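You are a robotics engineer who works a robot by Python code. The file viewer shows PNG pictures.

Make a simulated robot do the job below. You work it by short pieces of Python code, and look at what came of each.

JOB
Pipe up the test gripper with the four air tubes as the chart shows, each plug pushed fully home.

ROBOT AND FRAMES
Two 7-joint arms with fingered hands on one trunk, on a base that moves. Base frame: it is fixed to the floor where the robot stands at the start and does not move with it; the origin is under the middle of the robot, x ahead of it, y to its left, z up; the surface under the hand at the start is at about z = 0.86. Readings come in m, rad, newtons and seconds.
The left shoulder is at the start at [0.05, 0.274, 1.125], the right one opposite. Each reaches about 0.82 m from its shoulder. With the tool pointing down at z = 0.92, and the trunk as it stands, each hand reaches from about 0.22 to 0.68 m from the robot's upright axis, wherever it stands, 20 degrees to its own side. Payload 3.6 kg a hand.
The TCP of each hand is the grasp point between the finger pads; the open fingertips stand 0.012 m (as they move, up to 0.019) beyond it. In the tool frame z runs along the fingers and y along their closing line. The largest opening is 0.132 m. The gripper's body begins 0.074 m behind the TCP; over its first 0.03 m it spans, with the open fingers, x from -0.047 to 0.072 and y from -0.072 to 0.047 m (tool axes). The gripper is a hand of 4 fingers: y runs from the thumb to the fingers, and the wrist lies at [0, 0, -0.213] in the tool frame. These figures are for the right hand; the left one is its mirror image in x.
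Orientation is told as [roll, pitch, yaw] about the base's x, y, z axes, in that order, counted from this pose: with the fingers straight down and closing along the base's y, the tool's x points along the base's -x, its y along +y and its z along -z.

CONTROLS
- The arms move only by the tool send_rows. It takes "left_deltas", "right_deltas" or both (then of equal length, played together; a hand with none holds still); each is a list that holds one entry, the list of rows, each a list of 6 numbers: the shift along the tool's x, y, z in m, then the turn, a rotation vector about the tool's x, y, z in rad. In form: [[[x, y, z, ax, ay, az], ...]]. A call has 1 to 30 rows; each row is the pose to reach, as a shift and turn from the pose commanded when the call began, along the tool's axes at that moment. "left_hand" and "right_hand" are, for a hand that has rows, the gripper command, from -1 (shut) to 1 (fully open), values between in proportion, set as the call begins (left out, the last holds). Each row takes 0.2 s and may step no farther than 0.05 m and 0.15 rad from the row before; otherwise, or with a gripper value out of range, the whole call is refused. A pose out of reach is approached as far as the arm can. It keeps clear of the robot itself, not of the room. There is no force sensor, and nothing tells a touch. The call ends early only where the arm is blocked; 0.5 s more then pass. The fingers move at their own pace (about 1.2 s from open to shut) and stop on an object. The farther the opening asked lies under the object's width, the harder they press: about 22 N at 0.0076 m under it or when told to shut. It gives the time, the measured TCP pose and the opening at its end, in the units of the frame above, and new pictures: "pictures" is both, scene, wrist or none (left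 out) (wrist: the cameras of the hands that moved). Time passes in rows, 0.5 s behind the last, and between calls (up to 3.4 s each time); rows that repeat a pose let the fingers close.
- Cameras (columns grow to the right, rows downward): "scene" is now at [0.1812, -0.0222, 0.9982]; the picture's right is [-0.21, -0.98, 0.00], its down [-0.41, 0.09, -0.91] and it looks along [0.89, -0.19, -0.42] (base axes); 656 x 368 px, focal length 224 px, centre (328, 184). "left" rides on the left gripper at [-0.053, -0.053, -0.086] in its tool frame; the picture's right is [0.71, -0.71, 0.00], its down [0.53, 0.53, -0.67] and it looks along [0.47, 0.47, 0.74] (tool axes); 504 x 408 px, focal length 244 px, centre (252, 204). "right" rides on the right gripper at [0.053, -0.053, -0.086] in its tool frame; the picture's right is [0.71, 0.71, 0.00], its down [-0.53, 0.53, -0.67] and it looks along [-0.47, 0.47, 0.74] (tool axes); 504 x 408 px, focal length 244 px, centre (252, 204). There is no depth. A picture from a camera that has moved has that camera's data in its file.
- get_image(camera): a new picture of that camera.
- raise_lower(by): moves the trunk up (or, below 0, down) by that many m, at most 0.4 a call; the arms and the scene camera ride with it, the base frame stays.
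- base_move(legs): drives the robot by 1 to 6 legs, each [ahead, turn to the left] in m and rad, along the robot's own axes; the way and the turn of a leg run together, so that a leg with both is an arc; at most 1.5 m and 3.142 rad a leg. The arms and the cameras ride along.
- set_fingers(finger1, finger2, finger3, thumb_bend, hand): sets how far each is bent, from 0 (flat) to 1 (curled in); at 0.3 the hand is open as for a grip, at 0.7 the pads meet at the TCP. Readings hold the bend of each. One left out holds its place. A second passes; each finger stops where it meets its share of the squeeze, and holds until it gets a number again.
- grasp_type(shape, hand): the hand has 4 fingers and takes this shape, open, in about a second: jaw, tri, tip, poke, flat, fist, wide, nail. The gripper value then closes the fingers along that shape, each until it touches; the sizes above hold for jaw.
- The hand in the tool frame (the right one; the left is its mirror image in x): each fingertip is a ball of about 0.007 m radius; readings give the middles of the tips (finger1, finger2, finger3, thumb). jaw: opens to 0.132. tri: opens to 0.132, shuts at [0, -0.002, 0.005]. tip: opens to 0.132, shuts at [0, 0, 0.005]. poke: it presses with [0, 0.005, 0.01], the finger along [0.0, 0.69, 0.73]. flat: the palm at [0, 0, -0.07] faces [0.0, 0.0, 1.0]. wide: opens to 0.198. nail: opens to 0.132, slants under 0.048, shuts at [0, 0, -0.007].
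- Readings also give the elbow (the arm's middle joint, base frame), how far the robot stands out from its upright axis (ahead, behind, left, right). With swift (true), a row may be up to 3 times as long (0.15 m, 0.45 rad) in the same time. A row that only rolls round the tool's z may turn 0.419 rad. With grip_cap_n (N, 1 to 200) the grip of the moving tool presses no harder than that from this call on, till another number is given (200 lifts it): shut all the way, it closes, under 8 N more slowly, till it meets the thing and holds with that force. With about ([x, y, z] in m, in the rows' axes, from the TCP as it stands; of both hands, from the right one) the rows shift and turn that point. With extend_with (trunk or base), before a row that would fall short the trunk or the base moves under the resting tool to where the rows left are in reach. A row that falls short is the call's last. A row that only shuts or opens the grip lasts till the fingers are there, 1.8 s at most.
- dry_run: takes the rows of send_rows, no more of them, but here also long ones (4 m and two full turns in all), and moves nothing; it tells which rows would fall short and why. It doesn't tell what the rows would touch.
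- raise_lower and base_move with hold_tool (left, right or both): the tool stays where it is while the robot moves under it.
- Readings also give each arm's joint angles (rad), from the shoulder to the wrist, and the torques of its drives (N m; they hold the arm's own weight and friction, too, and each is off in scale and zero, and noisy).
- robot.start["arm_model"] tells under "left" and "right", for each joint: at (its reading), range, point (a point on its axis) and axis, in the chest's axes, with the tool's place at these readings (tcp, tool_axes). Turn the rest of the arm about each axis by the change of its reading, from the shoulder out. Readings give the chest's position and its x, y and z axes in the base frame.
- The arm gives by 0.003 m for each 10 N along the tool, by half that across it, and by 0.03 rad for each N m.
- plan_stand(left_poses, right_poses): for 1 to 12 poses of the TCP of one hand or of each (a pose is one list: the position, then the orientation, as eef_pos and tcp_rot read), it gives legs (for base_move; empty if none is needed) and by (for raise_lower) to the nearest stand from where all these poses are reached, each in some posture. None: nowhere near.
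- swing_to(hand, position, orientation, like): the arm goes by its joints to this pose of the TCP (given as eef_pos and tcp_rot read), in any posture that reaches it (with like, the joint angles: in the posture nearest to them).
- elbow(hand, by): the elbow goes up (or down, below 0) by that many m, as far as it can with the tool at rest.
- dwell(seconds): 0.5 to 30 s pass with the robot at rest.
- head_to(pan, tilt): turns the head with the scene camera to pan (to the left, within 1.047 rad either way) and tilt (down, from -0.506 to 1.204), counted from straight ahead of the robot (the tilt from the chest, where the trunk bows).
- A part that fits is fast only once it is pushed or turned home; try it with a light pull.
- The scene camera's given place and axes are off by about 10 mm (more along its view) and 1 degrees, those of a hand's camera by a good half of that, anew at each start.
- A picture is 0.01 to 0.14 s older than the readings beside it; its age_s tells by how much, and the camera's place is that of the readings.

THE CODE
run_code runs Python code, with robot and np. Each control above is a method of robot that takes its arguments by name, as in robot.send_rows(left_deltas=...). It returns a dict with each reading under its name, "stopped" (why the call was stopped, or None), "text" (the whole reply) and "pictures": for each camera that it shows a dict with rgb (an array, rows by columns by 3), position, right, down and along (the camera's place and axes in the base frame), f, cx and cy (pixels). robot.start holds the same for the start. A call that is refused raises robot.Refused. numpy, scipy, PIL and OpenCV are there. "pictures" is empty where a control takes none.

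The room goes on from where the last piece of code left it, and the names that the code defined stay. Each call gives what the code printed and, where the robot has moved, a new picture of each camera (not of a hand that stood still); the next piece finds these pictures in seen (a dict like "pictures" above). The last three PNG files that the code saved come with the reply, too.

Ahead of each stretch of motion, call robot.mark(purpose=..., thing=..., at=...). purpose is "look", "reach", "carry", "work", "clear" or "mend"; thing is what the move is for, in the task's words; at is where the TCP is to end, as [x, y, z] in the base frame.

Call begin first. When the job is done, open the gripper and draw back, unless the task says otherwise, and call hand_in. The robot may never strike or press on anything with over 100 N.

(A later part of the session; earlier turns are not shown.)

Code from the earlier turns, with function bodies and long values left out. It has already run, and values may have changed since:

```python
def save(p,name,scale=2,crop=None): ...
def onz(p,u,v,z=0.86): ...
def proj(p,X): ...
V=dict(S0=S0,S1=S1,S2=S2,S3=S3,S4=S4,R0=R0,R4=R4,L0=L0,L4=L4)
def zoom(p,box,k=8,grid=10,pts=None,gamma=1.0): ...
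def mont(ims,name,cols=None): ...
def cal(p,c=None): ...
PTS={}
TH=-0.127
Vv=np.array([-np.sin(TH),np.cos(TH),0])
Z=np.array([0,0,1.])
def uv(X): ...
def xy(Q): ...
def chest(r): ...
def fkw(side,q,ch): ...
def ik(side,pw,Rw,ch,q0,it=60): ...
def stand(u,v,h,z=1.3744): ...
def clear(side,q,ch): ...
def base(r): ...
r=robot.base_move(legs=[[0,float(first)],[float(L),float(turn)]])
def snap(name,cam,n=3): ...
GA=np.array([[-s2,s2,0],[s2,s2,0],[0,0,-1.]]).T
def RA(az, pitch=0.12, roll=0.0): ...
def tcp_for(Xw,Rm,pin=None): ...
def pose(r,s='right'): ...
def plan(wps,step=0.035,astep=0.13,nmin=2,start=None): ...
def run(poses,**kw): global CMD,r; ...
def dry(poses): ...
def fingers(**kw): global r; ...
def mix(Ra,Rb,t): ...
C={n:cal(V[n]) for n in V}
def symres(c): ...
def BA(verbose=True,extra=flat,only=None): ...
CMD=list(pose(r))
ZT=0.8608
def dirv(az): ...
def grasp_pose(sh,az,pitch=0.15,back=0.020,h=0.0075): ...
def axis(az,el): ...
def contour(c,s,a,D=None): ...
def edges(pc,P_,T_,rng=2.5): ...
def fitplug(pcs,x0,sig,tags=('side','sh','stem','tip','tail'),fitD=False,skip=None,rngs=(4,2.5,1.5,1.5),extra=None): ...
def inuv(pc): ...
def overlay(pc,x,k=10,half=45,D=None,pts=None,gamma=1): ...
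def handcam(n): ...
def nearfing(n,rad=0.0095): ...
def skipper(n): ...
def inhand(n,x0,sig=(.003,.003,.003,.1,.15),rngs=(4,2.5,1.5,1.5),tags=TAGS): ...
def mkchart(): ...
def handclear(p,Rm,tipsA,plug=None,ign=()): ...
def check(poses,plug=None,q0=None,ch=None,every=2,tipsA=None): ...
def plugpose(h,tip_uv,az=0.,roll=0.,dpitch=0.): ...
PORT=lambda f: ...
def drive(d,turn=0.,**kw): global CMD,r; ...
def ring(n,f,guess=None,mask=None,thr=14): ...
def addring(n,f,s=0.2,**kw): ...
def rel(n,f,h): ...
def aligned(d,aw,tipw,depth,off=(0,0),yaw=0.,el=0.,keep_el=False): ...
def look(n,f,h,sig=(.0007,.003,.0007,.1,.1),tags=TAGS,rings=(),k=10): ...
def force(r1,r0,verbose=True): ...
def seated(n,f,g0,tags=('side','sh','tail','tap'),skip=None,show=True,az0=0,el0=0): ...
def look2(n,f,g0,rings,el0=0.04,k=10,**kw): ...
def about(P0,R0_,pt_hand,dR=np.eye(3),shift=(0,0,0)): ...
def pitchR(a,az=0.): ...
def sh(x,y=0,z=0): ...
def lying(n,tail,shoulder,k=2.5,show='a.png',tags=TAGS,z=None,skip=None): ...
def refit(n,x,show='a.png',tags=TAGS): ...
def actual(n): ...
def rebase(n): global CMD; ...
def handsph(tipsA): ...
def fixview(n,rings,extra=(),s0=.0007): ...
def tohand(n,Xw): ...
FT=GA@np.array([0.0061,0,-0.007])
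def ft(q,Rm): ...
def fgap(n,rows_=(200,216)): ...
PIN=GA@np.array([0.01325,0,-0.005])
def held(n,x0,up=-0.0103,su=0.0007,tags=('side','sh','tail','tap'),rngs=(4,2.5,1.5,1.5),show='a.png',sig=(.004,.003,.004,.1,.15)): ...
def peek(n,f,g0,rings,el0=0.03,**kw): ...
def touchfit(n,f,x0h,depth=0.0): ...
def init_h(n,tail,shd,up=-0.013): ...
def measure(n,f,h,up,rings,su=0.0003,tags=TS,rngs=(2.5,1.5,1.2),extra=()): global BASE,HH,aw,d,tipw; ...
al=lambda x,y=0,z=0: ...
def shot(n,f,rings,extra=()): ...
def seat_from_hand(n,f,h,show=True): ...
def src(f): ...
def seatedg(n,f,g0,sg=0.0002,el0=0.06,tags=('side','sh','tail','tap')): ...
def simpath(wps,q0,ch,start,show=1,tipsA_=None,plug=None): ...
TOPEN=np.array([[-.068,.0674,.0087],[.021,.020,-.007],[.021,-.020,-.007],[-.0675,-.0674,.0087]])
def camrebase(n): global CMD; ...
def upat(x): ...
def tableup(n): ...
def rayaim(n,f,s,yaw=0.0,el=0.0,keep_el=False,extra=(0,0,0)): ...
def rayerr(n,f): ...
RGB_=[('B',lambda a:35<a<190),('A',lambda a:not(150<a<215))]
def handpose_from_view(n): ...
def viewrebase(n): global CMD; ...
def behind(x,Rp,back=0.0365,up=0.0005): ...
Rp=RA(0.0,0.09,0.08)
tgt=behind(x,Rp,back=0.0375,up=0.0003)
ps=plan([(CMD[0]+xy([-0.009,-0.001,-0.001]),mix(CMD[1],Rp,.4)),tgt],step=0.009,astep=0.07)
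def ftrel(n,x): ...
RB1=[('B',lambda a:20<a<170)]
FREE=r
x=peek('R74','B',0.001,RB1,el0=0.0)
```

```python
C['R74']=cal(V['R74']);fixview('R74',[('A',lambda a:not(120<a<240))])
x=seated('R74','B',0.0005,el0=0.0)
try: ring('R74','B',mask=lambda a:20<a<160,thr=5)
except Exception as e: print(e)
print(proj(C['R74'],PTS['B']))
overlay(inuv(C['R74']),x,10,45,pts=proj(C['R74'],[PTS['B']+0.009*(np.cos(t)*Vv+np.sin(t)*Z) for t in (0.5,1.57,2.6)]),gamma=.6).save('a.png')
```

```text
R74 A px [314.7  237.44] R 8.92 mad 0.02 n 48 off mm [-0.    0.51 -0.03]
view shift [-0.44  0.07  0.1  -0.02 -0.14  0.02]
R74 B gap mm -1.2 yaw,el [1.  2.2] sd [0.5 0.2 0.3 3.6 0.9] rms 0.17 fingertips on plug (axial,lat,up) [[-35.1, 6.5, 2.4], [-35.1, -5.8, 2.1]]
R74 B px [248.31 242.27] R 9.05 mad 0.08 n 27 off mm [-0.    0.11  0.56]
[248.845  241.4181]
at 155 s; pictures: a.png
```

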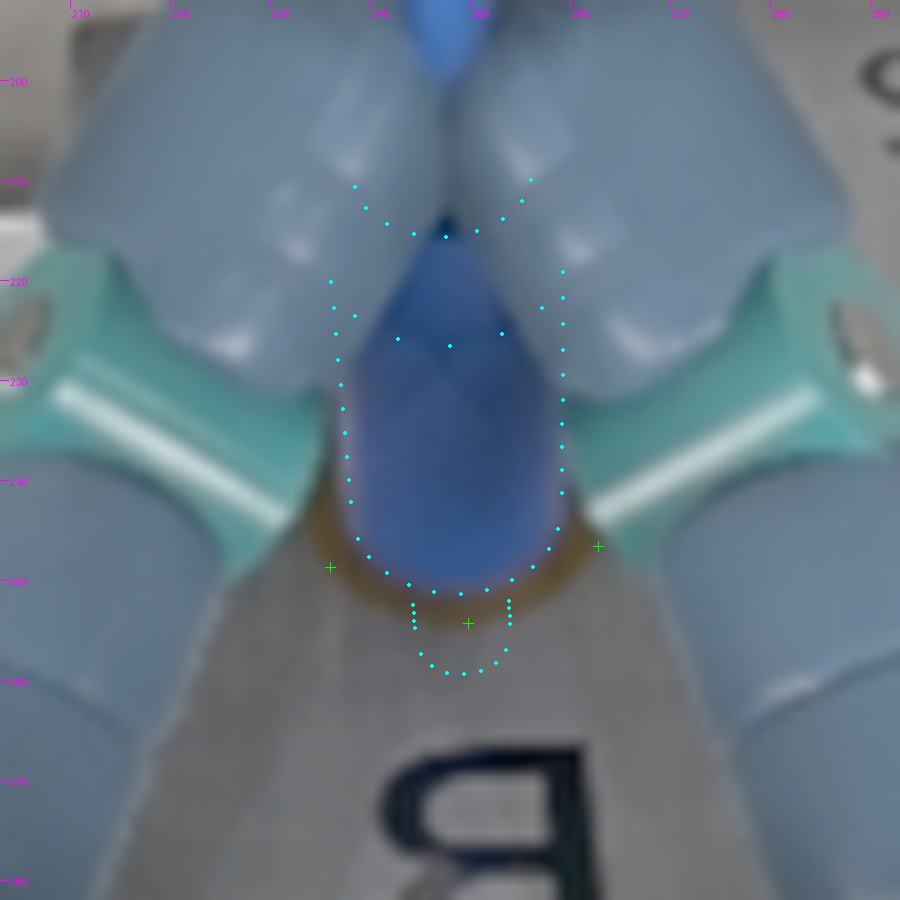

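```python
run([sh(0.016,-0.0005,0.005),sh(0.009,0,0.005),sh(0.003,0,0.005)])
force(r,FREE)
RB2=[('A',lambda a:not(120<a<240))]
x=peek('R75','B',0.0,RB2,el0=0.02)
```

```text
t 156.5 stopped None tcp [0.6963 0.4782 0.9128] err mm [ 4.2 -0.2  2. ] rot [ 0.0033 -0.0036 -0.0016]
  q [ 0.246  1.684 -1.408  1.862  0.899 -0.415  1.546] elbow [0.7009 0.3501 1.3935] chest z 1.3788 chart/wall clr [ 0.025 31.     0.132]
  tau [3.6, 11.11, 3.2, 2.12, 0.13, 0.38, 0.09] bend [0.07, 0.67, 0.67, 0.24]
force by the hand (u,v,z) N [-1.3 -0.  -1. ] resid [-0.55 -0.82  0.12  0.9  -0.14 -0.05  0.08]
R75 A px [313.52 241.39] R 8.89 mad 0.03 n 48 off mm [ 0.    0.56 -1.04]
view shift [-0.29  0.83 -0.05 -0.26 -0.09  0.08]
R75 B gap mm -1.0 yaw,el [0.1 1.1] sd [0.6 0.1 0.3 1.3 0.6] rms 0.18 fingertips on plug (axial,lat,up) [[-40.0, 7.1, 2.7], [-38.3, -8.0, 1.0]]
at 157 s; pictures: scene, right, a.png
```

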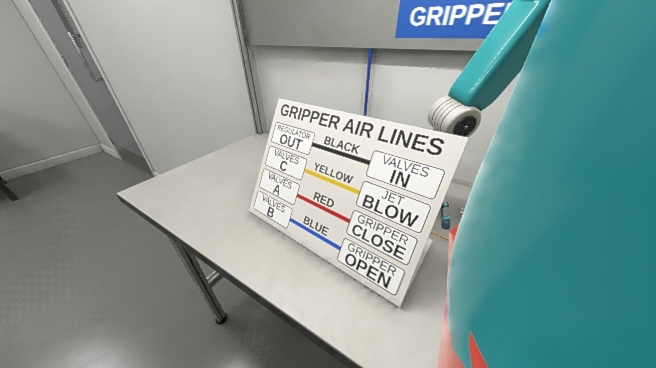

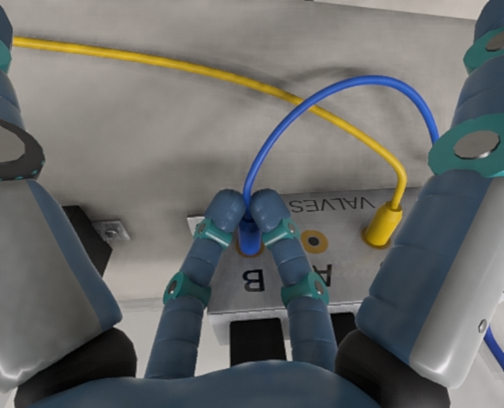

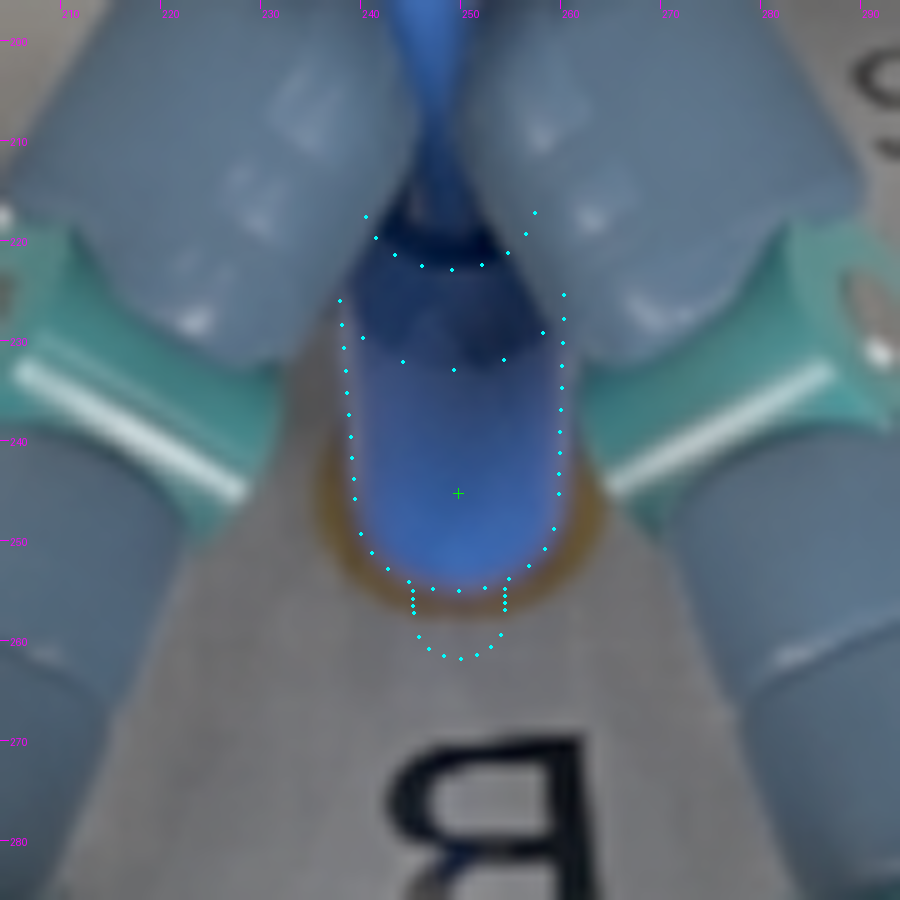

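```python
p0=uv(CMD[0]);ch0=chest(r);q0=np.array(r['right_joint angles'])
w1=(xy([0.690,0.478,0.965]),RA(np.radians(-8),0.07,0.06))
w2=(xy([0.712,0.495,1.02]),RA(np.radians(-50),0.06,0.0))
w3=(xy([0.715,0.545,1.06]),RA(np.radians(-108),0.05,0))
q1,ps=simpath([w1,w2,w3],q0,ch0,tuple(CMD),tipsA_=TOPEN)
check(ps,tipsA=TOPEN)
b=base(r)
for dv in np.arange(0,0.33,0.04):
    ch=stand(b[0]+dv*np.cos(b[2]),b[1]+dv*np.sin(b[2]),TH+b[2],1.378)
    o=fkw('right',q1,ch);print(round(dv,2),np.round(uv(o[0]),3),np.round(clear('right',q1,ch),3),handclear(o[0],o[1],TOPEN)[:2])
dry(ps)
```

```text
ok True n 17 q [ 0.5   1.92 -1.24  1.84  1.81 -0.85  2.66] elbow [0.69 0.34 1.47] arm 22 lim 0.34 (16.3, 'valves', 'f1')
0  [ 0.27  1.74 -1.4   1.93  0.97 -0.44  1.55] [0.7  0.35 1.41] arm 22(31) [(16.3, 'valves', 'f1'), (21.9, 'sol', 'k1')]
2  [ 0.32  1.87 -1.39  2.02  1.19 -0.49  1.57] [0.7  0.34 1.45] arm 23(31) [(26.7, 'chart', 'cam'), (27.3, 'sol', 'f1')]
4  [ 0.35  1.91 -1.37  2.01  1.38 -0.55  1.64] [0.69 0.34 1.46] arm 26(31) [(24.3, 'sol', 'f1'), (28.0, 'chart', 'cam')]
6  [ 0.38  1.93 -1.35  1.96  1.54 -0.61  1.73] [0.69 0.34 1.47] arm 36(31) [(26.0, 'sol', 'f1'), (33.2, 'chart', 'f3')]
8  [ 0.41  1.94 -1.33  1.94  1.64 -0.67  1.88] [0.69 0.34 1.47] arm 50(31) [(34.6, 'chart', 'f3'), (35.8, 'sol', 'f1')]
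10  [ 0.43  1.95 -1.31  1.92  1.71 -0.72  2.07] [0.69 0.34 1.47] arm 68(31) [(47.2, 'sol', 'f1'), (58.0, 'chart', 'f3')]
12  [ 0.46  1.95 -1.29  1.89  1.76 -0.76  2.27] [0.69 0.34 1.47] arm 79(30) [(57.8, 'sol', 'f1'), (65.3, 'chart', 'k3')]
14  [ 0.48  1.94 -1.26  1.86  1.8  -0.81  2.49] [0.69 0.34 1.47] arm 81(30) [(67.1, 'sol', 'f1'), (71.7, 'chart', 'f3')]
16  [ 0.5   1.92 -1.24  1.84  1.81 -0.85  2.66] [0.69 0.34 1.47] arm 80(30) [(72.8, 'sol', 'f1'), (77.3, 'chart', 'k2')]
0.0 [0.715 0.547 1.06 ] [ 0.08  30.     0.127] [(72.5, 'sol', 'f1'), (77.1, 'chart', 'k2')]
0.04 [0.716 0.587 1.06 ] [ 0.077 30.     0.126] [(72.3, 'sol', 'f1'), (74.2, 'chart', 'k2')]
0.08 [0.716 0.627 1.06 ] [ 0.074 30.     0.125] [(71.4, 'chart', 'k2'), (72.1, 'hose2', 'f0')]
0.12 [0.717 0.667 1.06 ] [ 0.071 30.     0.124] [(51.8, 'hose2', 'f0'), (66.0, 'knob', 'f0')]
0.16 [0.718 0.707 1.06 ] [ 0.068 30.     0.124] [(50.3, 'hose2', 'f0'), (62.4, 'knob', 'f1')]
0.2 [0.719 0.747 1.06 ] [ 0.065 30.     0.123] [(54.8, 'knob', 'f1'), (62.8, 'chart', 'k2')]
0.24 [0.719 0.787 1.06 ] [ 0.062 30.     0.122] [(55.0, 'knob', 'f1'), (59.8, 'chart', 'k2')]
0.28 [0.72  0.827 1.06 ] [ 0.059 30.     0.121] [(56.9, 'chart', 'k2'), (70.0, 'knob', 'f1')]
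0.32 [0.721 0.867 1.06 ] [ 0.063 30.     0.121] [(54.6, 'chart', 'k2'), (98.8, 'knob', 'f1')]
every row is in reach
right fingertips at the last pose, as now bent (base frame): [[0.869, 0.482, 1.066], [0.782, 0.44, 1.054], [0.768, 0.445, 1.054], [0.747, 0.539, 1.067]]
at 157 s; pictures: scene
```

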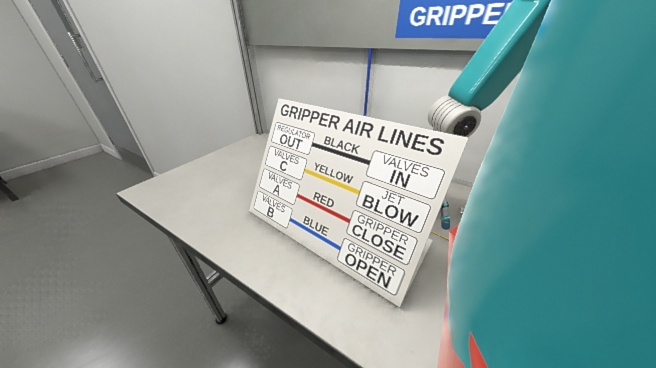

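```python
robot.mark(purpose='clear',thing='blue tube',at=w3[0].tolist())
fingers(finger2=0.58,finger3=0.58)
run(ps)
snap('R76','right',3);C['R76']=cal(V['R76']);save(V['R76'],'b.png',2)
if not r['stopped']:
    b=base(r);dv=0.315
    robot.mark(purpose='reach',thing='blue tube, other plug',at=(CMD[0]+xy([dv*np.cos(b[2]),dv*np.sin(b[2]),0])).tolist())
    drive(dv)
    snap('R77','right',2);snap('R77','right',5);C['R77']=cal(V['R77']);save(V['R77'],'a.png',2.5)
```

```text
None [0.07, 0.57, 0.57, 0.24] tips(n,l,up) mm [[-68.0, 67.4, 8.7], [18.5, 19.5, -6.2], [18.8, -19.7, -5.1], [-67.5, -67.4, 8.7]]
t 161.6 stopped None tcp [0.7155 0.5443 1.0604] err mm [ 0.5 -0.7  0.4] rot [-0.0044  0.003  -0.0029]
  q [ 0.45   1.925 -1.194  1.833  1.831 -0.85   2.644] elbow [0.6892 0.3408 1.4701] chest z 1.3787 chart/wall clr [ 0.083 30.     0.126]
  tau [5.25, 13.27, 4.68, -1.03, -0.04, 0.08, 0.1] bend [0.07, 0.57, 0.57, 0.24]
base [0.11  0.622 1.554]
t 164.3 stopped None tcp [0.7217 0.857  1.0606] err mm [0. 0. 0.] rot [0. 0. 0.]
  q [ 0.449  1.927 -1.194  1.834  1.831 -0.843  2.641] elbow [0.6942 0.6545 1.4714] chest z 1.3786 chart/wall clr [ 0.063 30.     0.121]
  tau [5.34, 12.64, 4.67, -1.26, 0.06, 0.08, 0.07] bend [0.07, 0.57, 0.57, 0.24]
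at 164 s; pictures: scene, right, left, b.png, a.png
```

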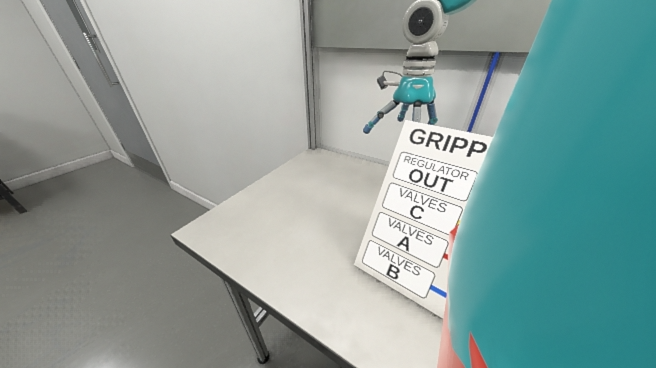

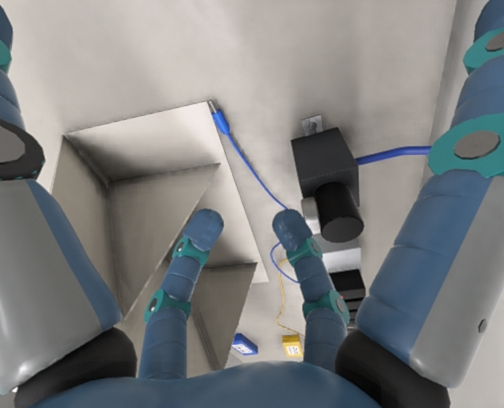

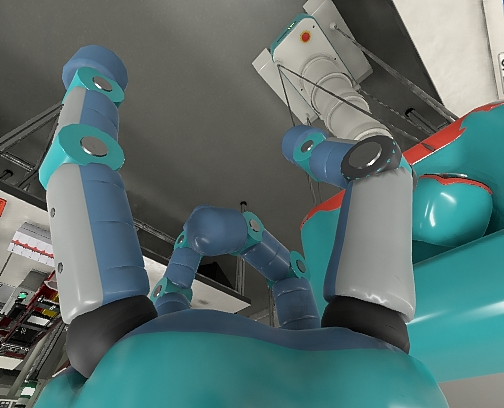

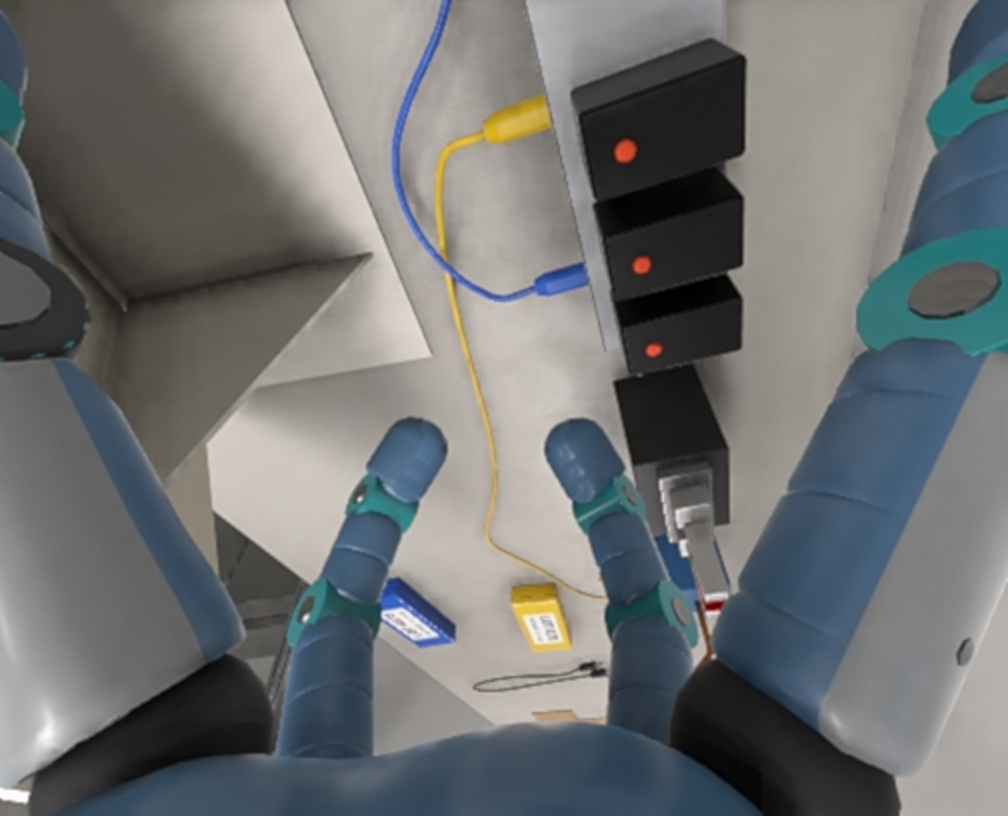

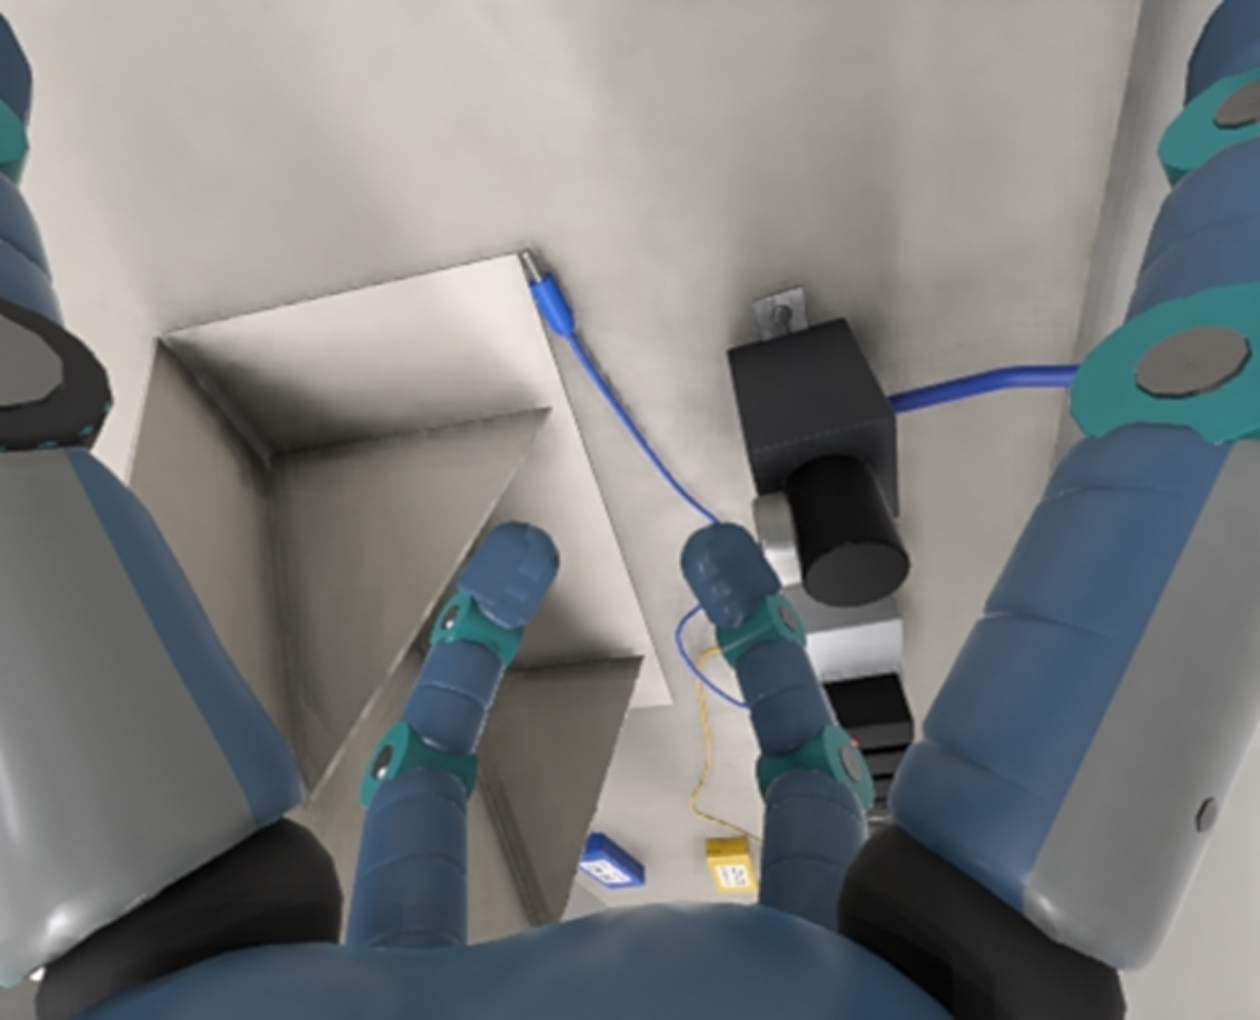

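```python
pc=inuv(C['R77'])
xb=lying('R77',(567,333),(541,283),show='a.png',skip=None)
for nm,p,z in[('corner',(518,253),ZT+.003),('edge',(600,500),ZT+.003),('cornerR',(672,703),ZT+.003),('gus',(550,408),ZT+.003),('t1',(600,385),ZT+.003),('t2',(650,455),ZT+.002),('t3',(715,520),ZT+.002),('regFL',(727,352),ZT)]:
    print(nm,np.round(onz(pc,p[0]/2.5,p[1]/2.5,z),4))
mont([zoom(V['R77'],(195,90,245,145),12,gamma=.8),zoom(V['R61'],(200,260,300,310),8,gamma=.8)],'b.png')
mont([zoom(V['R51'],(130,220,230,280),8,gamma=.8),zoom(V['R64'],(150,225,250,285),8,gamma=.8)],'c.png')
```

```text
plug shoulder [0.6689 0.8283 0.8671] az 95.9 el 0.1 rms 0.47 picked len 27.0
corner [0.6639 0.8409 0.8638]
edge [0.6468 0.6861 0.8638]
cornerR [0.6222 0.4271 0.8638]
gus [0.6443 0.7592 0.8638]
t1 [0.6754 0.7646 0.8638]
t2 [0.6867 0.7104 0.8628]
t3 [0.7111 0.6464 0.8628]
regFL [0.7432 0.7616 0.8608]
at 164 s; pictures: a.png, b.png, c.png
```

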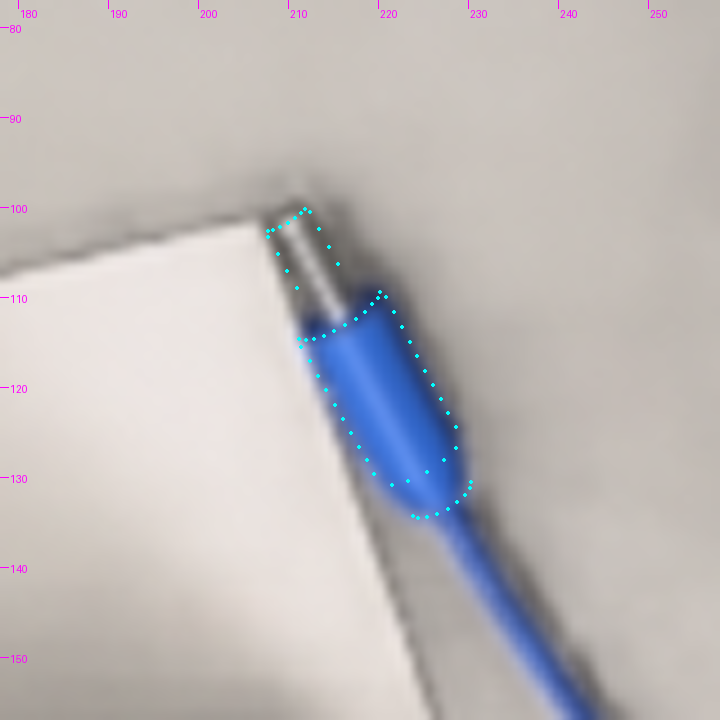

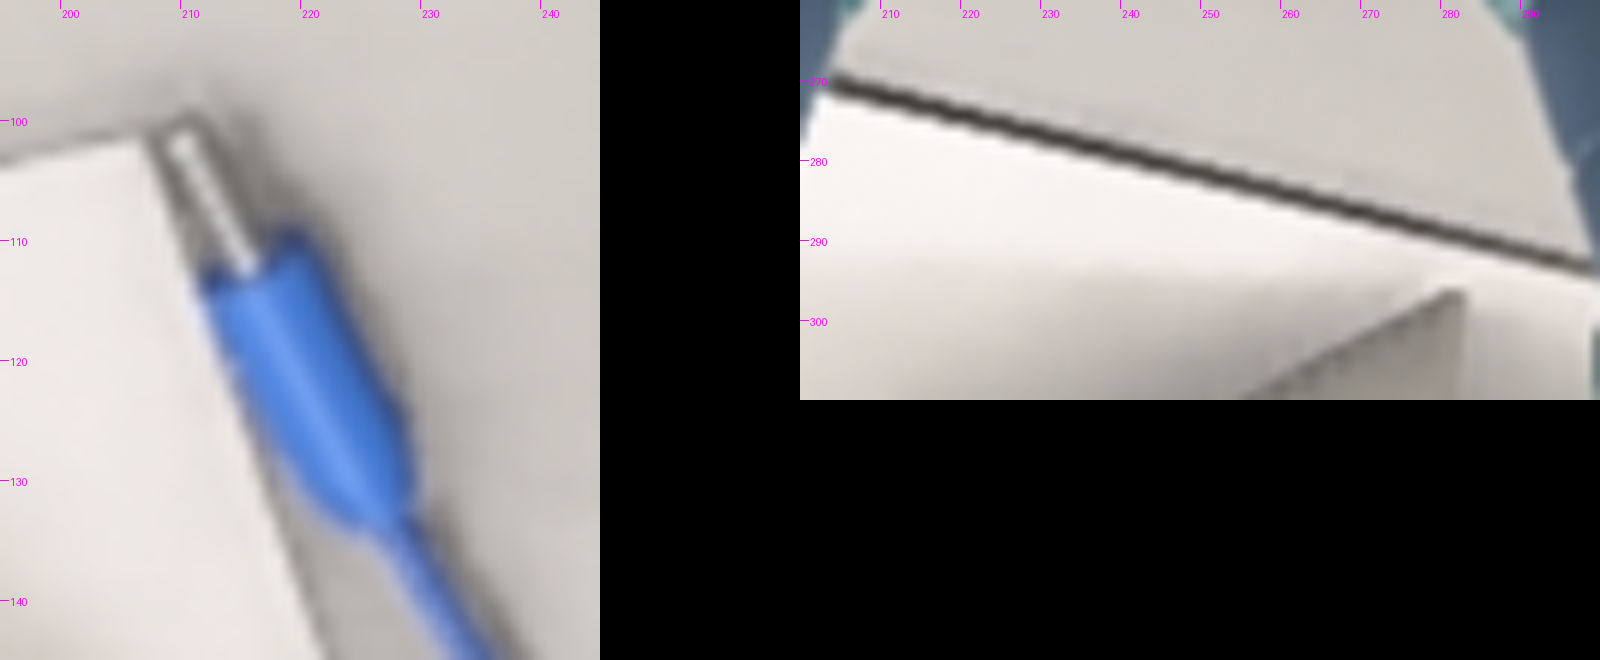

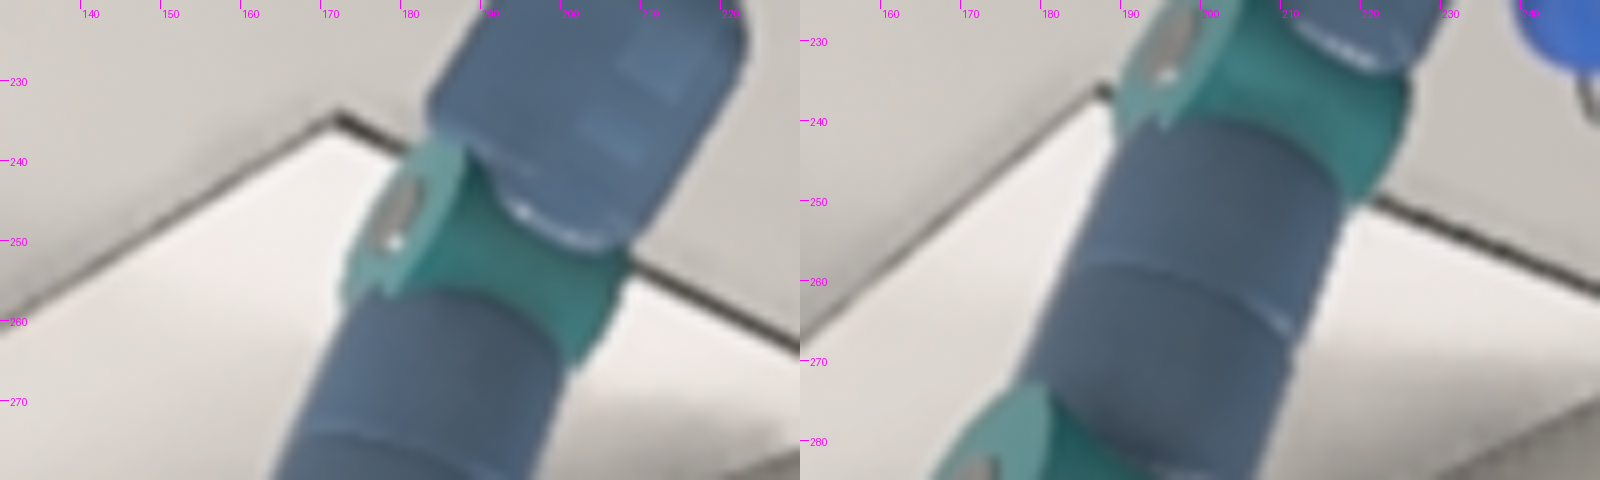

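```python
def rear(b):
    rho=np.interp(b,[0.07,0.2,0.3,0.45,0.55,0.58],[.0957,.084,.073,.049,.0314,.027]);up=np.interp(b,[0.07,0.2,0.3,0.6],[.0087,.0003,-.0047,-.005]);return rho/2**.5,up
def tipset(b1,bt,lat=0.0175):
    a,u1=rear(b1);c,u2=rear(bt)
    return np.array([[-a,a,u1],[lat,lat,-.005],[lat,-lat,-.005],[-c,-c,u2]])
ch0=chest(r);q0=np.array(r['right_joint angles'])
qa,ok=ik('right',xy([0.68,0.80,0.875]),RA(np.radians(100),0,0),ch0,[0.35,1.55,-1.4,1.5,1.5,-0.5,-0.8]);print(ok,qa)
for az in (96,105,115,125):
  for roll in (0,0.08):
    for b1,bt in ((0.07,0.07),(0.07,0.45),(0.3,0.45),(0.45,0.45),(0.56,0.5)):
        Rm=RA(np.radians(az),0.0,roll);out=[]
        for du,dz in((0.003,0.004),(0.013,0)):
            p=tcp_for(xy([0.6707+du,0.810,ZT+0.008+dz]),Rm,PIN)
            q,ok=ik('right',p,Rm,ch0,qa)
            out.append((handclear(p,Rm,tipset(b1,bt),ign=('table',))[0],round(clear('right',q,ch0)[0]*1e3)))
        print(az,roll,b1,bt,out)
```

```text
True [ 0.3132  1.5442 -1.4424  1.7113  1.2483 -0.4535 -0.5285]
96 0 0.07 0.07 [((-14.7, 'reg', 'f3'), 22), ((-24.7, 'reg', 'f3'), 30)]
96 0 0.07 0.45 [((4.8, 'chart', 'k0'), 22), ((6.5, 'reg', 'k3'), 30)]
96 0 0.3 0.45 [((1.3, 'chart', 'k0'), 22), ((5.5, 'chart', 'f0'), 30)]
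96 0 0.45 0.45 [((-5.7, 'chart', 'f0'), 22), ((1.9, 'chart', 'f0'), 30)]
96 0 0.56 0.5 [((2.0, 'chart', 'k0'), 22), ((7.9, 'reg', 'k3'), 30)]
96 0.08 0.07 0.07 [((-15.5, 'reg', 'f3'), 29), ((-24.5, 'reg', 'f3'), 37)]
96 0.08 0.07 0.45 [((8.8, 'chart', 'k0'), 29), ((3.3, 'reg', 'k3'), 37)]
96 0.08 0.3 0.45 [((3.0, 'chart', 'f0'), 29), ((3.3, 'reg', 'k3'), 37)]
96 0.08 0.45 0.45 [((-5.0, 'chart', 'f0'), 29), ((3.0, 'chart', 'f0'), 37)]
96 0.08 0.56 0.5 [((5.7, 'chart', 'k0'), 29), ((4.8, 'reg', 'k3'), 37)]
105 0 0.07 0.07 [((-22.1, 'reg', 'f3'), 24), ((-22.1, 'reg', 'f3'), 31)]
105 0 0.07 0.45 [((10.6, 'reg', 'k3'), 24), ((1.7, 'reg', 'k3'), 31)]
105 0 0.3 0.45 [((10.6, 'reg', 'k3'), 24), ((1.7, 'reg', 'k3'), 31)]
105 0 0.45 0.45 [((1.8, 'chart', 'f0'), 24), ((1.7, 'reg', 'k3'), 31)]
105 0 0.56 0.5 [((10.5, 'chart', 'f0'), 24), ((3.5, 'reg', 'k3'), 31)]
105 0.08 0.07 0.07 [((-21.9, 'reg', 'f3'), 32), ((-21.9, 'reg', 'f3'), 39)]
105 0.08 0.07 0.45 [((8.1, 'reg', 'k3'), 32), ((0.0, 'reg', 'k3'), 39)]
105 0.08 0.3 0.45 [((8.1, 'reg', 'k3'), 32), ((0.0, 'reg', 'k3'), 39)]
105 0.08 0.45 0.45 [((2.6, 'chart', 'f0'), 32), ((0.0, 'reg', 'k3'), 39)]
105 0.08 0.56 0.5 [((10.0, 'reg', 'k3'), 32), ((1.8, 'reg', 'k3'), 39)]
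115 0 0.07 0.07 [((-6.2, 'reg', 'f3'), 26), ((-6.2, 'reg', 'f3'), 34)]
115 0 0.07 0.45 [((8.1, 'knob', 'cam'), 26), ((-1.9, 'knob', 'cam'), 34)]
115 0 0.3 0.45 [((8.1, 'knob', 'cam'), 26), ((-1.9, 'knob', 'cam'), 34)]
115 0 0.45 0.45 [((8.1, 'knob', 'cam'), 26), ((-1.9, 'knob', 'cam'), 34)]
115 0 0.56 0.5 [((8.1, 'knob', 'cam'), 26), ((-1.9, 'knob', 'cam'), 34)]
115 0.08 0.07 0.07 [((-5.9, 'reg', 'f3'), 34), ((-9.3, 'knob', 'cam'), 42)]
115 0.08 0.07 0.45 [((0.7, 'knob', 'cam'), 34), ((-9.3, 'knob', 'cam'), 42)]
115 0.08 0.3 0.45 [((0.7, 'knob', 'cam'), 34), ((-9.3, 'knob', 'cam'), 42)]
115 0.08 0.45 0.45 [((0.7, 'knob', 'cam'), 34), ((-9.3, 'knob', 'cam'), 42)]
115 0.08 0.56 0.5 [((0.7, 'knob', 'cam'), 34), ((-9.3, 'knob', 'cam'), 42)]
125 0 0.07 0.07 [((-5.4, 'knob', 'cam'), 27), ((-15.4, 'knob', 'cam'), 36)]
125 0 0.07 0.45 [((-5.4, 'knob', 'cam'), 27), ((-15.4, 'knob', 'cam'), 36)]
125 0 0.3 0.45 [((-5.4, 'knob', 'cam'), 27), ((-15.4, 'knob', 'cam'), 36)]
125 0 0.45 0.45 [((-5.4, 'knob', 'cam'), 27), ((-15.4, 'knob', 'cam'), 36)]
125 0 0.56 0.5 [((-5.4, 'knob', 'cam'), 27), ((-15.4, 'knob', 'cam'), 36)]
125 0.08 0.07 0.07 [((-12.1, 'knob', 'cam'), 37), ((-22.1, 'knob', 'cam'), 44)]
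125 0.08 0.07 0.45 [((-12.1, 'knob', 'cam'), 37), ((-22.1, 'knob', 'cam'), 44)]
125 0.08 0.3 0.45 [((-12.1, 'knob', 'cam'), 37), ((-22.1, 'knob', 'cam'), 44)]
125 0.08 0.45 0.45 [((-12.1, 'knob', 'cam'), 37), ((-22.1, 'knob', 'cam'), 44)]
125 0.08 0.56 0.5 [((-12.1, 'knob', 'cam'), 37), ((-22.1, 'knob', 'cam'), 44)]
at 164 s; pictures: none, as the robot has not moved
```

```python
pa=inuv(C['R76']);pb=inuv(C['R77'])
P1=[onz(pa,x_/2,y_/2,z) for x_,y_,z in[(537,287,.9044),(500,298,.900),(460,278,.888),(420,235,.874),(398,180,.866),(403,110,.864),(430,50,.863),(445,0,.863)]]
P2=[onz(pb,x_/2.5,y_/2.5,z) for x_,y_,z in[(715,520,.863),(685,492,.863),(650,455,.863),(600,385,.864),(570,337,.867)]]
PP=np.array(P1+P2);print(np.round(PP,3),np.linalg.norm(np.diff(PP,axis=0),axis=1).sum())
T58=tipset(0.07,0.07,0.0195)
for az in (20,35,50,65):
    out=[]
    for tl in ((0.705,0.805),(0.715,0.82),(0.725,0.83),(0.73,0.815)):
        a=np.radians(az);shd=np.array(tl)+0.028*dirv(a)[:2];g=grasp_pose(shd,a,0.11,0.018,0.008)
        q,ok=ik('right',*g,ch0,[.3,1.55,-1.44,1.7,1.25,-.45,.5]);out.append(handclear(*g,T58,ign=('table',))[0]+(ok,))
    print(az,out)
print('reverse grip')
for pitch,roll in((0.05,0),(0.1,0),(0.1,-0.08),(0.05,-0.08)):
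    a=xb[3]-np.pi;Rm=RA(a,pitch,roll);pp=xb[:3]-0.010*dirv(xb[3]);p=tcp_for(xy([pp[0],pp[1],ZT+0.011]),Rm,PIN)
    q,ok=ik('right',p,Rm,ch0,q0);print(pitch,roll,uv(p),handclear(p,Rm,T58,ign=('table',)),np.round(clear('right',q,ch0),3),np.round(q,2),np.round((uv(p+T58@(Rm@GA).T)[:,2]-ZT)*1e3,1))
```

```text
[[0.714 0.478 0.904]
 [0.691 0.475 0.9  ]
 [0.671 0.488 0.888]
 [0.655 0.513 0.874]
 [0.655 0.542 0.866]
 [0.672 0.571 0.864]
 [0.694 0.589 0.863]
 [0.708 0.604 0.863]
 [0.711 0.647 0.863]
 [0.699 0.676 0.863]
 [0.687 0.711 0.863]
 [0.675 0.765 0.864]
 [0.672 0.797 0.867]] 0.3944800825935722
20 [(-5.6, 'chart', 'cam', True), (11.4, 'chart', 'cam', True), (22.3, 'regfl', 'f2', True), (8.1, 'regfl', 'f2', True)]
35 [(-6.6, 'chart', 'cam', True), (2.9, 'chart', 'cam', True), (16.2, 'chart', 'cam', True), (8.1, 'reg', 'palm', True)]
50 [(12.2, 'knob', 'palm', True), (14.2, 'reg', 'f3', True), (4.2, 'reg', 'f3', True), (-0.8, 'reg', 'f3', True)]
65 [(-1.1, 'reg', 'f3', True), (-11.1, 'reg', 'f3', True), (-21.0, 'reg', 'f3', True), (-24.1, 'reg', 'f3', True)]
reverse grip
0.05 0 [0.6685 0.8317 0.8761] [(28.6, 'chart', 'k2'), (44.1, 'reg', 'k1'), (58.5, 'knob', 'k1')] [ 0.012 21.     0.134] [ 0.33  1.48 -1.33  1.67  1.31 -0.63  2.63] [20.6 11.3 11.3 20.6]
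0.1 0 [0.6685 0.8319 0.8755] [(30.6, 'chart', 'k2'), (45.7, 'reg', 'k1'), (60.0, 'knob', 'k1')] [ 0.01  21.     0.136] [ 0.34  1.46 -1.32  1.65  1.34 -0.7   2.6 ] [16.6 11.6 11.6 16.6]
0.1 -0.08 [0.6688 0.8319 0.8754] [(31.6, 'chart', 'k2'), (43.9, 'reg', 'k1'), (57.5, 'regfl', 'f1')] [ 0.025 21.     0.131] [ 0.35  1.46 -1.33  1.59  1.54 -0.68  2.41] [11.1 10.1 13.2 21.9]
0.05 -0.08 [0.6689 0.8318 0.8761] [(29.6, 'chart', 'k2'), (42.3, 'reg', 'k1'), (56.5, 'regfl', 'f1')] [ 0.027 21.     0.13 ] [ 0.34  1.48 -1.34  1.61  1.53 -0.6   2.42] [15.2  9.8 12.9 26. ]
at 164 s; pictures: none, as the robot has not moved
```

```python
def rev_pose(x,az,pitch,roll,h,du=0.,back=0.011):
    Rm=RA(az,pitch,roll);pp=x[:3]-back*dirv(x[3]);return tcp_for(xy([pp[0]+du,pp[1],ZT+h]),Rm,PIN),Rm
hov=rev_pose(xb,xb[3]-np.pi,0.10,-0.08,0.030)
ps=plan([(hov[0]+xy([0.014,0.008,0.08]),RA(np.radians(-92),0.08,-0.08)),hov],step=0.04)
check(ps,every=1);dry(ps)
robot.mark(purpose='reach',thing='blue tube, other plug',at=(hov[0]-[0,0,0.02]).tolist())
run(ps)
snap('R78','right',5);C['R78']=cal(V['R78'])
x1=refit('R78',xb)
```

```text
0  [ 0.43  1.88 -1.21  1.84  1.79 -0.81  2.61] [0.7  0.66 1.46] arm 45(30) [(44.3, 'chart', 'palm'), (78.3, 'knob', 'f1')]
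1  [ 0.4   1.79 -1.24  1.83  1.73 -0.76  2.53] [0.7  0.67 1.43] arm 31(29) [(30.7, 'chart', 'palm'), (59.5, 'knob', 'f1')]
2  [ 0.37  1.69 -1.27  1.78  1.66 -0.72  2.47] [0.71 0.68 1.4 ] arm 33(26) [(38.3, 'chart', 'palm'), (47.8, 'knob', 'k1')]
3  [ 0.35  1.57 -1.3   1.7   1.57 -0.7   2.45] [0.7  0.69 1.36] arm 23(23) [(35.3, 'chart', 'k2'), (40.1, 'table', 'f1')]
4  [ 0.35  1.51 -1.31  1.65  1.54 -0.69  2.42] [0.7  0.69 1.35] arm 22(22) [(20.3, 'table', 'f1'), (31.4, 'chart', 'k2')]
every row is in reach
right fingertips at the last pose, as now bent (base frame): [[0.838, 0.806, 0.891], [0.788, 0.719, 0.888], [0.749, 0.72, 0.892], [0.704, 0.809, 0.901]]
t 166.2 stopped None tcp [0.668  0.8342 0.8942] err mm [-0.9  3.3 -0.2] rot [-0.0028  0.001   0.001 ]
  q [ 0.333  1.508 -1.283  1.644  1.541 -0.709  2.416] elbow [0.6999 0.6918 1.3467] chest z 1.3789 chart/wall clr [ 0.023 22.     0.129]
  tau [5.88, 13.02, 4.23, 0.03, 0.13, -0.1, 0.03] bend [0.07, 0.57, 0.57, 0.24]
plug shoulder [0.669  0.8293 0.8669] az 94.5 el -0.1 rms 0.35 moved mm [ 0.1  1.1 -0.2]
at 166 s; pictures: scene, right, a.png
```

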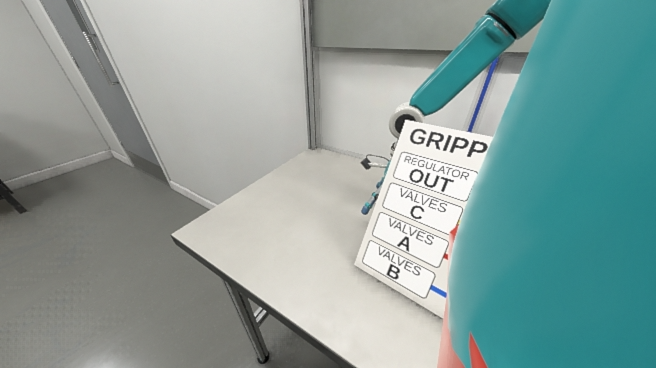

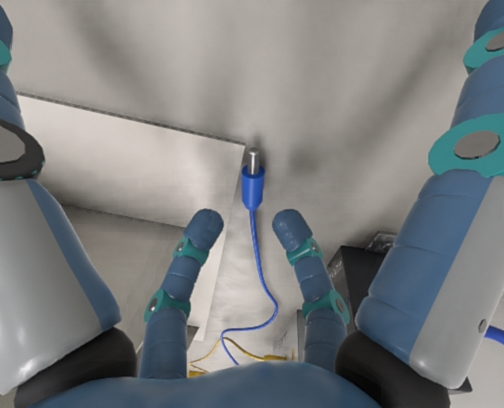

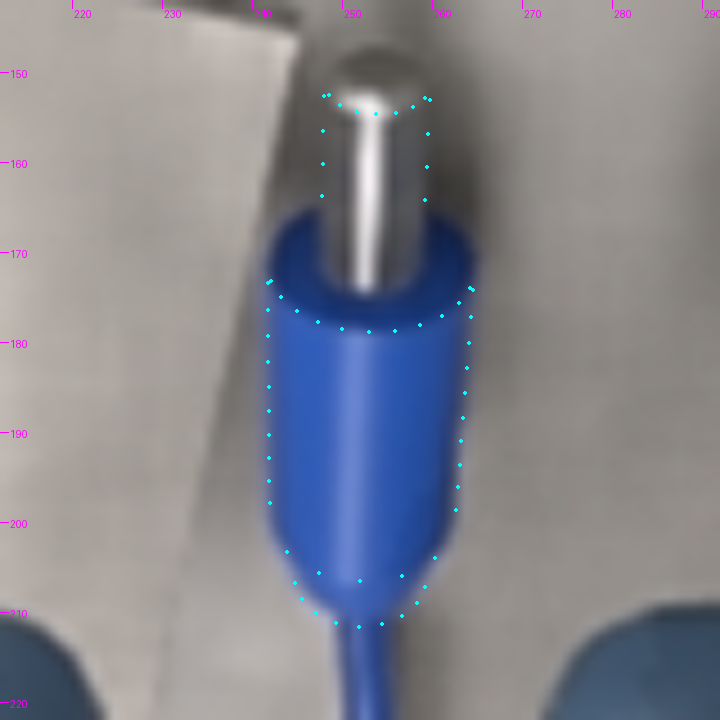

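```python
camrebase('R78');p,Rm=pose(r);CMD[0][2]=(CMD[0][2]+p[2])/2
az=x1[3]-np.pi
g=rev_pose(x1,az,0.10,-0.08,0.0100,du=0.001,back=0.012)
run(plan([g],step=0.011));FREE=r
fingers(finger2=0.64,finger3=0.64)
p,Rm=pose(r);print('tip heights',np.round((uv(p+np.array(r['right_fingertips'])@Rm.T)[:,2]-ZT)*1e3,1));force(r,FREE)
snap('R79','right',2);snap('R79','right',4);C['R79']=cal(V['R79'])
zoom(V['R79'],(195,160,305,270),8,gamma=.7).save('a.png')
```

```text
reading vs camera mm [-0.   1.   0.8] cmd vs camera [ 0.8 -2.2  1. ]
t 167.0 stopped None tcp [0.6705 0.8296 0.8738] err mm [ 0.3 -1.4 -0.6] rot [ 0.0012 -0.0036  0.0001]
  q [ 0.316  1.461 -1.288  1.583  1.538 -0.682  2.419] elbow [0.6991 0.6933 1.3277] chest z 1.3788 chart/wall clr [ 0.028 21.     0.13 ]
  tau [5.31, 12.48, 4.02, -0.24, -0.06, 0.08, 0.04] bend [0.07, 0.57, 0.57, 0.24]
None [0.07, 0.64, 0.64, 0.24] tips(n,l,up) mm [[-68.0, 67.4, 8.7], [12.5, 11.7, -4.4], [11.9, -12.7, -4.9], [-67.5, -67.4, 8.7]]
tip heights [10.1  9.3 10.6 20.2]
force by the hand (u,v,z) N [-0.5 -0.4  1.3] resid [ 0.54 -0.35 -0.09 -0.16  0.   -0.01 -0.01]
at 169 s; pictures: scene, right, a.png
```

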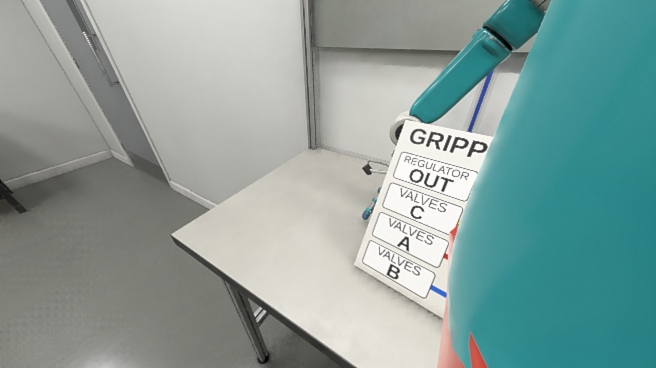

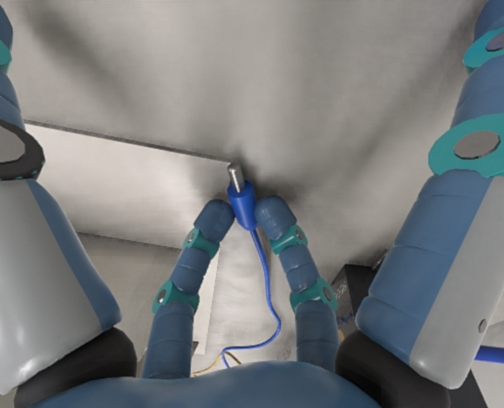

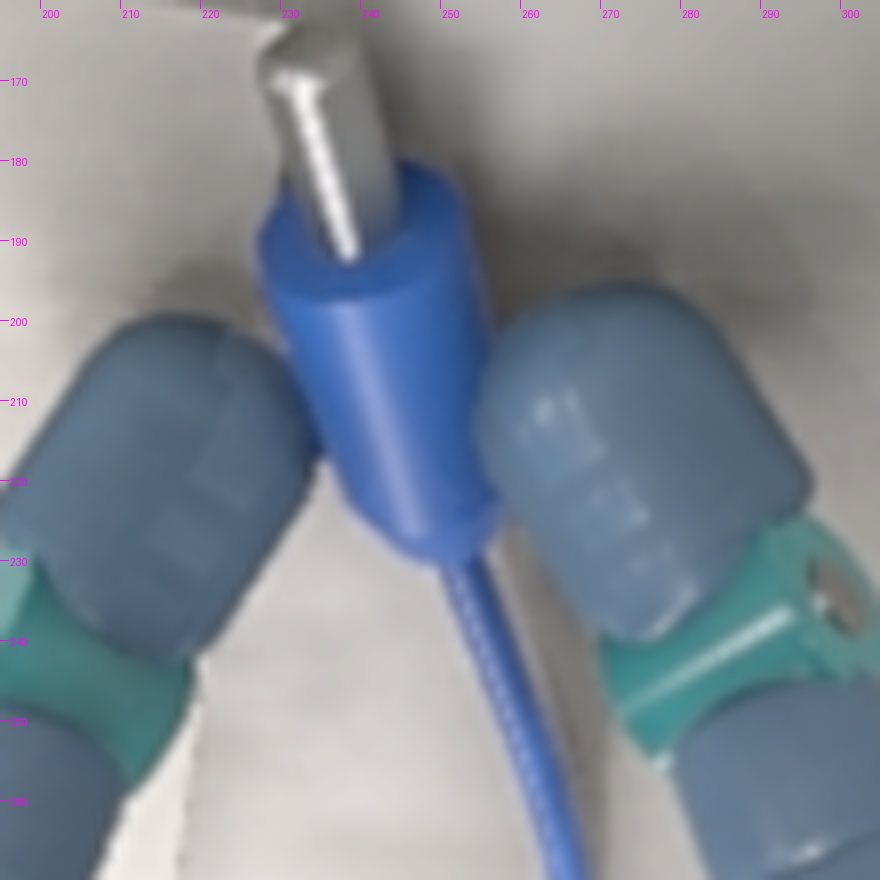

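```python
g1=rev_pose(x1,az+0.06,0.10,-0.06,0.0100,du=0.008,back=0.012)
g2=rev_pose(x1,az+0.12,0.10,-0.02,0.0090,du=0.014,back=0.012)
g3=rev_pose(x1,az+0.15,0.10,0.0,0.0076,du=0.016,back=0.012)
check([g1,g2,g3],every=1)
robot.mark(purpose='work',thing='blue tube, other plug: slide it off the chart foot',at=g3[0].tolist())
run([g1,g2,g3]);force(r,FREE)
p,Rm=pose(r);print('tip heights',np.round((uv(p+np.array(r['right_fingertips'])@Rm.T)[:,2]-ZT)*1e3,1),np.round(np.array(r['right_fingertips'])[1:3]@GA*1e3,1).tolist())
snap('R80','right',2);snap('R80','right',4);C['R80']=cal(V['R80'])
zoom(V['R80'],(195,150,305,260),8,gamma=.7).save('a.png')
```

```text
0  [ 0.32  1.46 -1.3   1.58  1.5  -0.69  2.39] [0.7  0.69 1.33] arm 28(21) [(2.4, 'table', 'f1'), (41.8, 'chart', 'k2')]
1  [ 0.33  1.46 -1.31  1.59  1.41 -0.69  2.42] [0.7  0.7  1.33] arm 24(21) [(1.8, 'table', 'f2'), (42.3, 'chart', 'k2')]
2  [ 0.33  1.45 -1.32  1.6   1.36 -0.69  2.43] [0.7  0.7  1.33] arm 21(21) [(0.2, 'table', 'f2'), (42.1, 'chart', 'k2')]
t 169.6 stopped None tcp [0.6828 0.8299 0.8722] err mm [-0.1 -0.8  0.1] rot [0.0031 0.0037 0.0051]
  q [ 0.323  1.466 -1.311  1.609  1.374 -0.679  2.417] elbow [0.7017 0.692  1.3261] chest z 1.3788 chart/wall clr [ 0.023 21.     0.132]
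  tau [5.3, 12.22, 3.98, -0.34, 0.03, 0.08, 0.07] bend [0.07, 0.68, 0.6, 0.24]
force by the hand (u,v,z) N [-0.4 -0.1 -0. ] resid [ 0.06 -0.04  0.01 -0.29  0.02  0.    0.02]
tip heights [13.3  7.9  6.6 13.8] [[7.6, 7.8, -4.2], [16.1, -16.1, -6.4]]
at 171 s; pictures: scene, right, a.png
```

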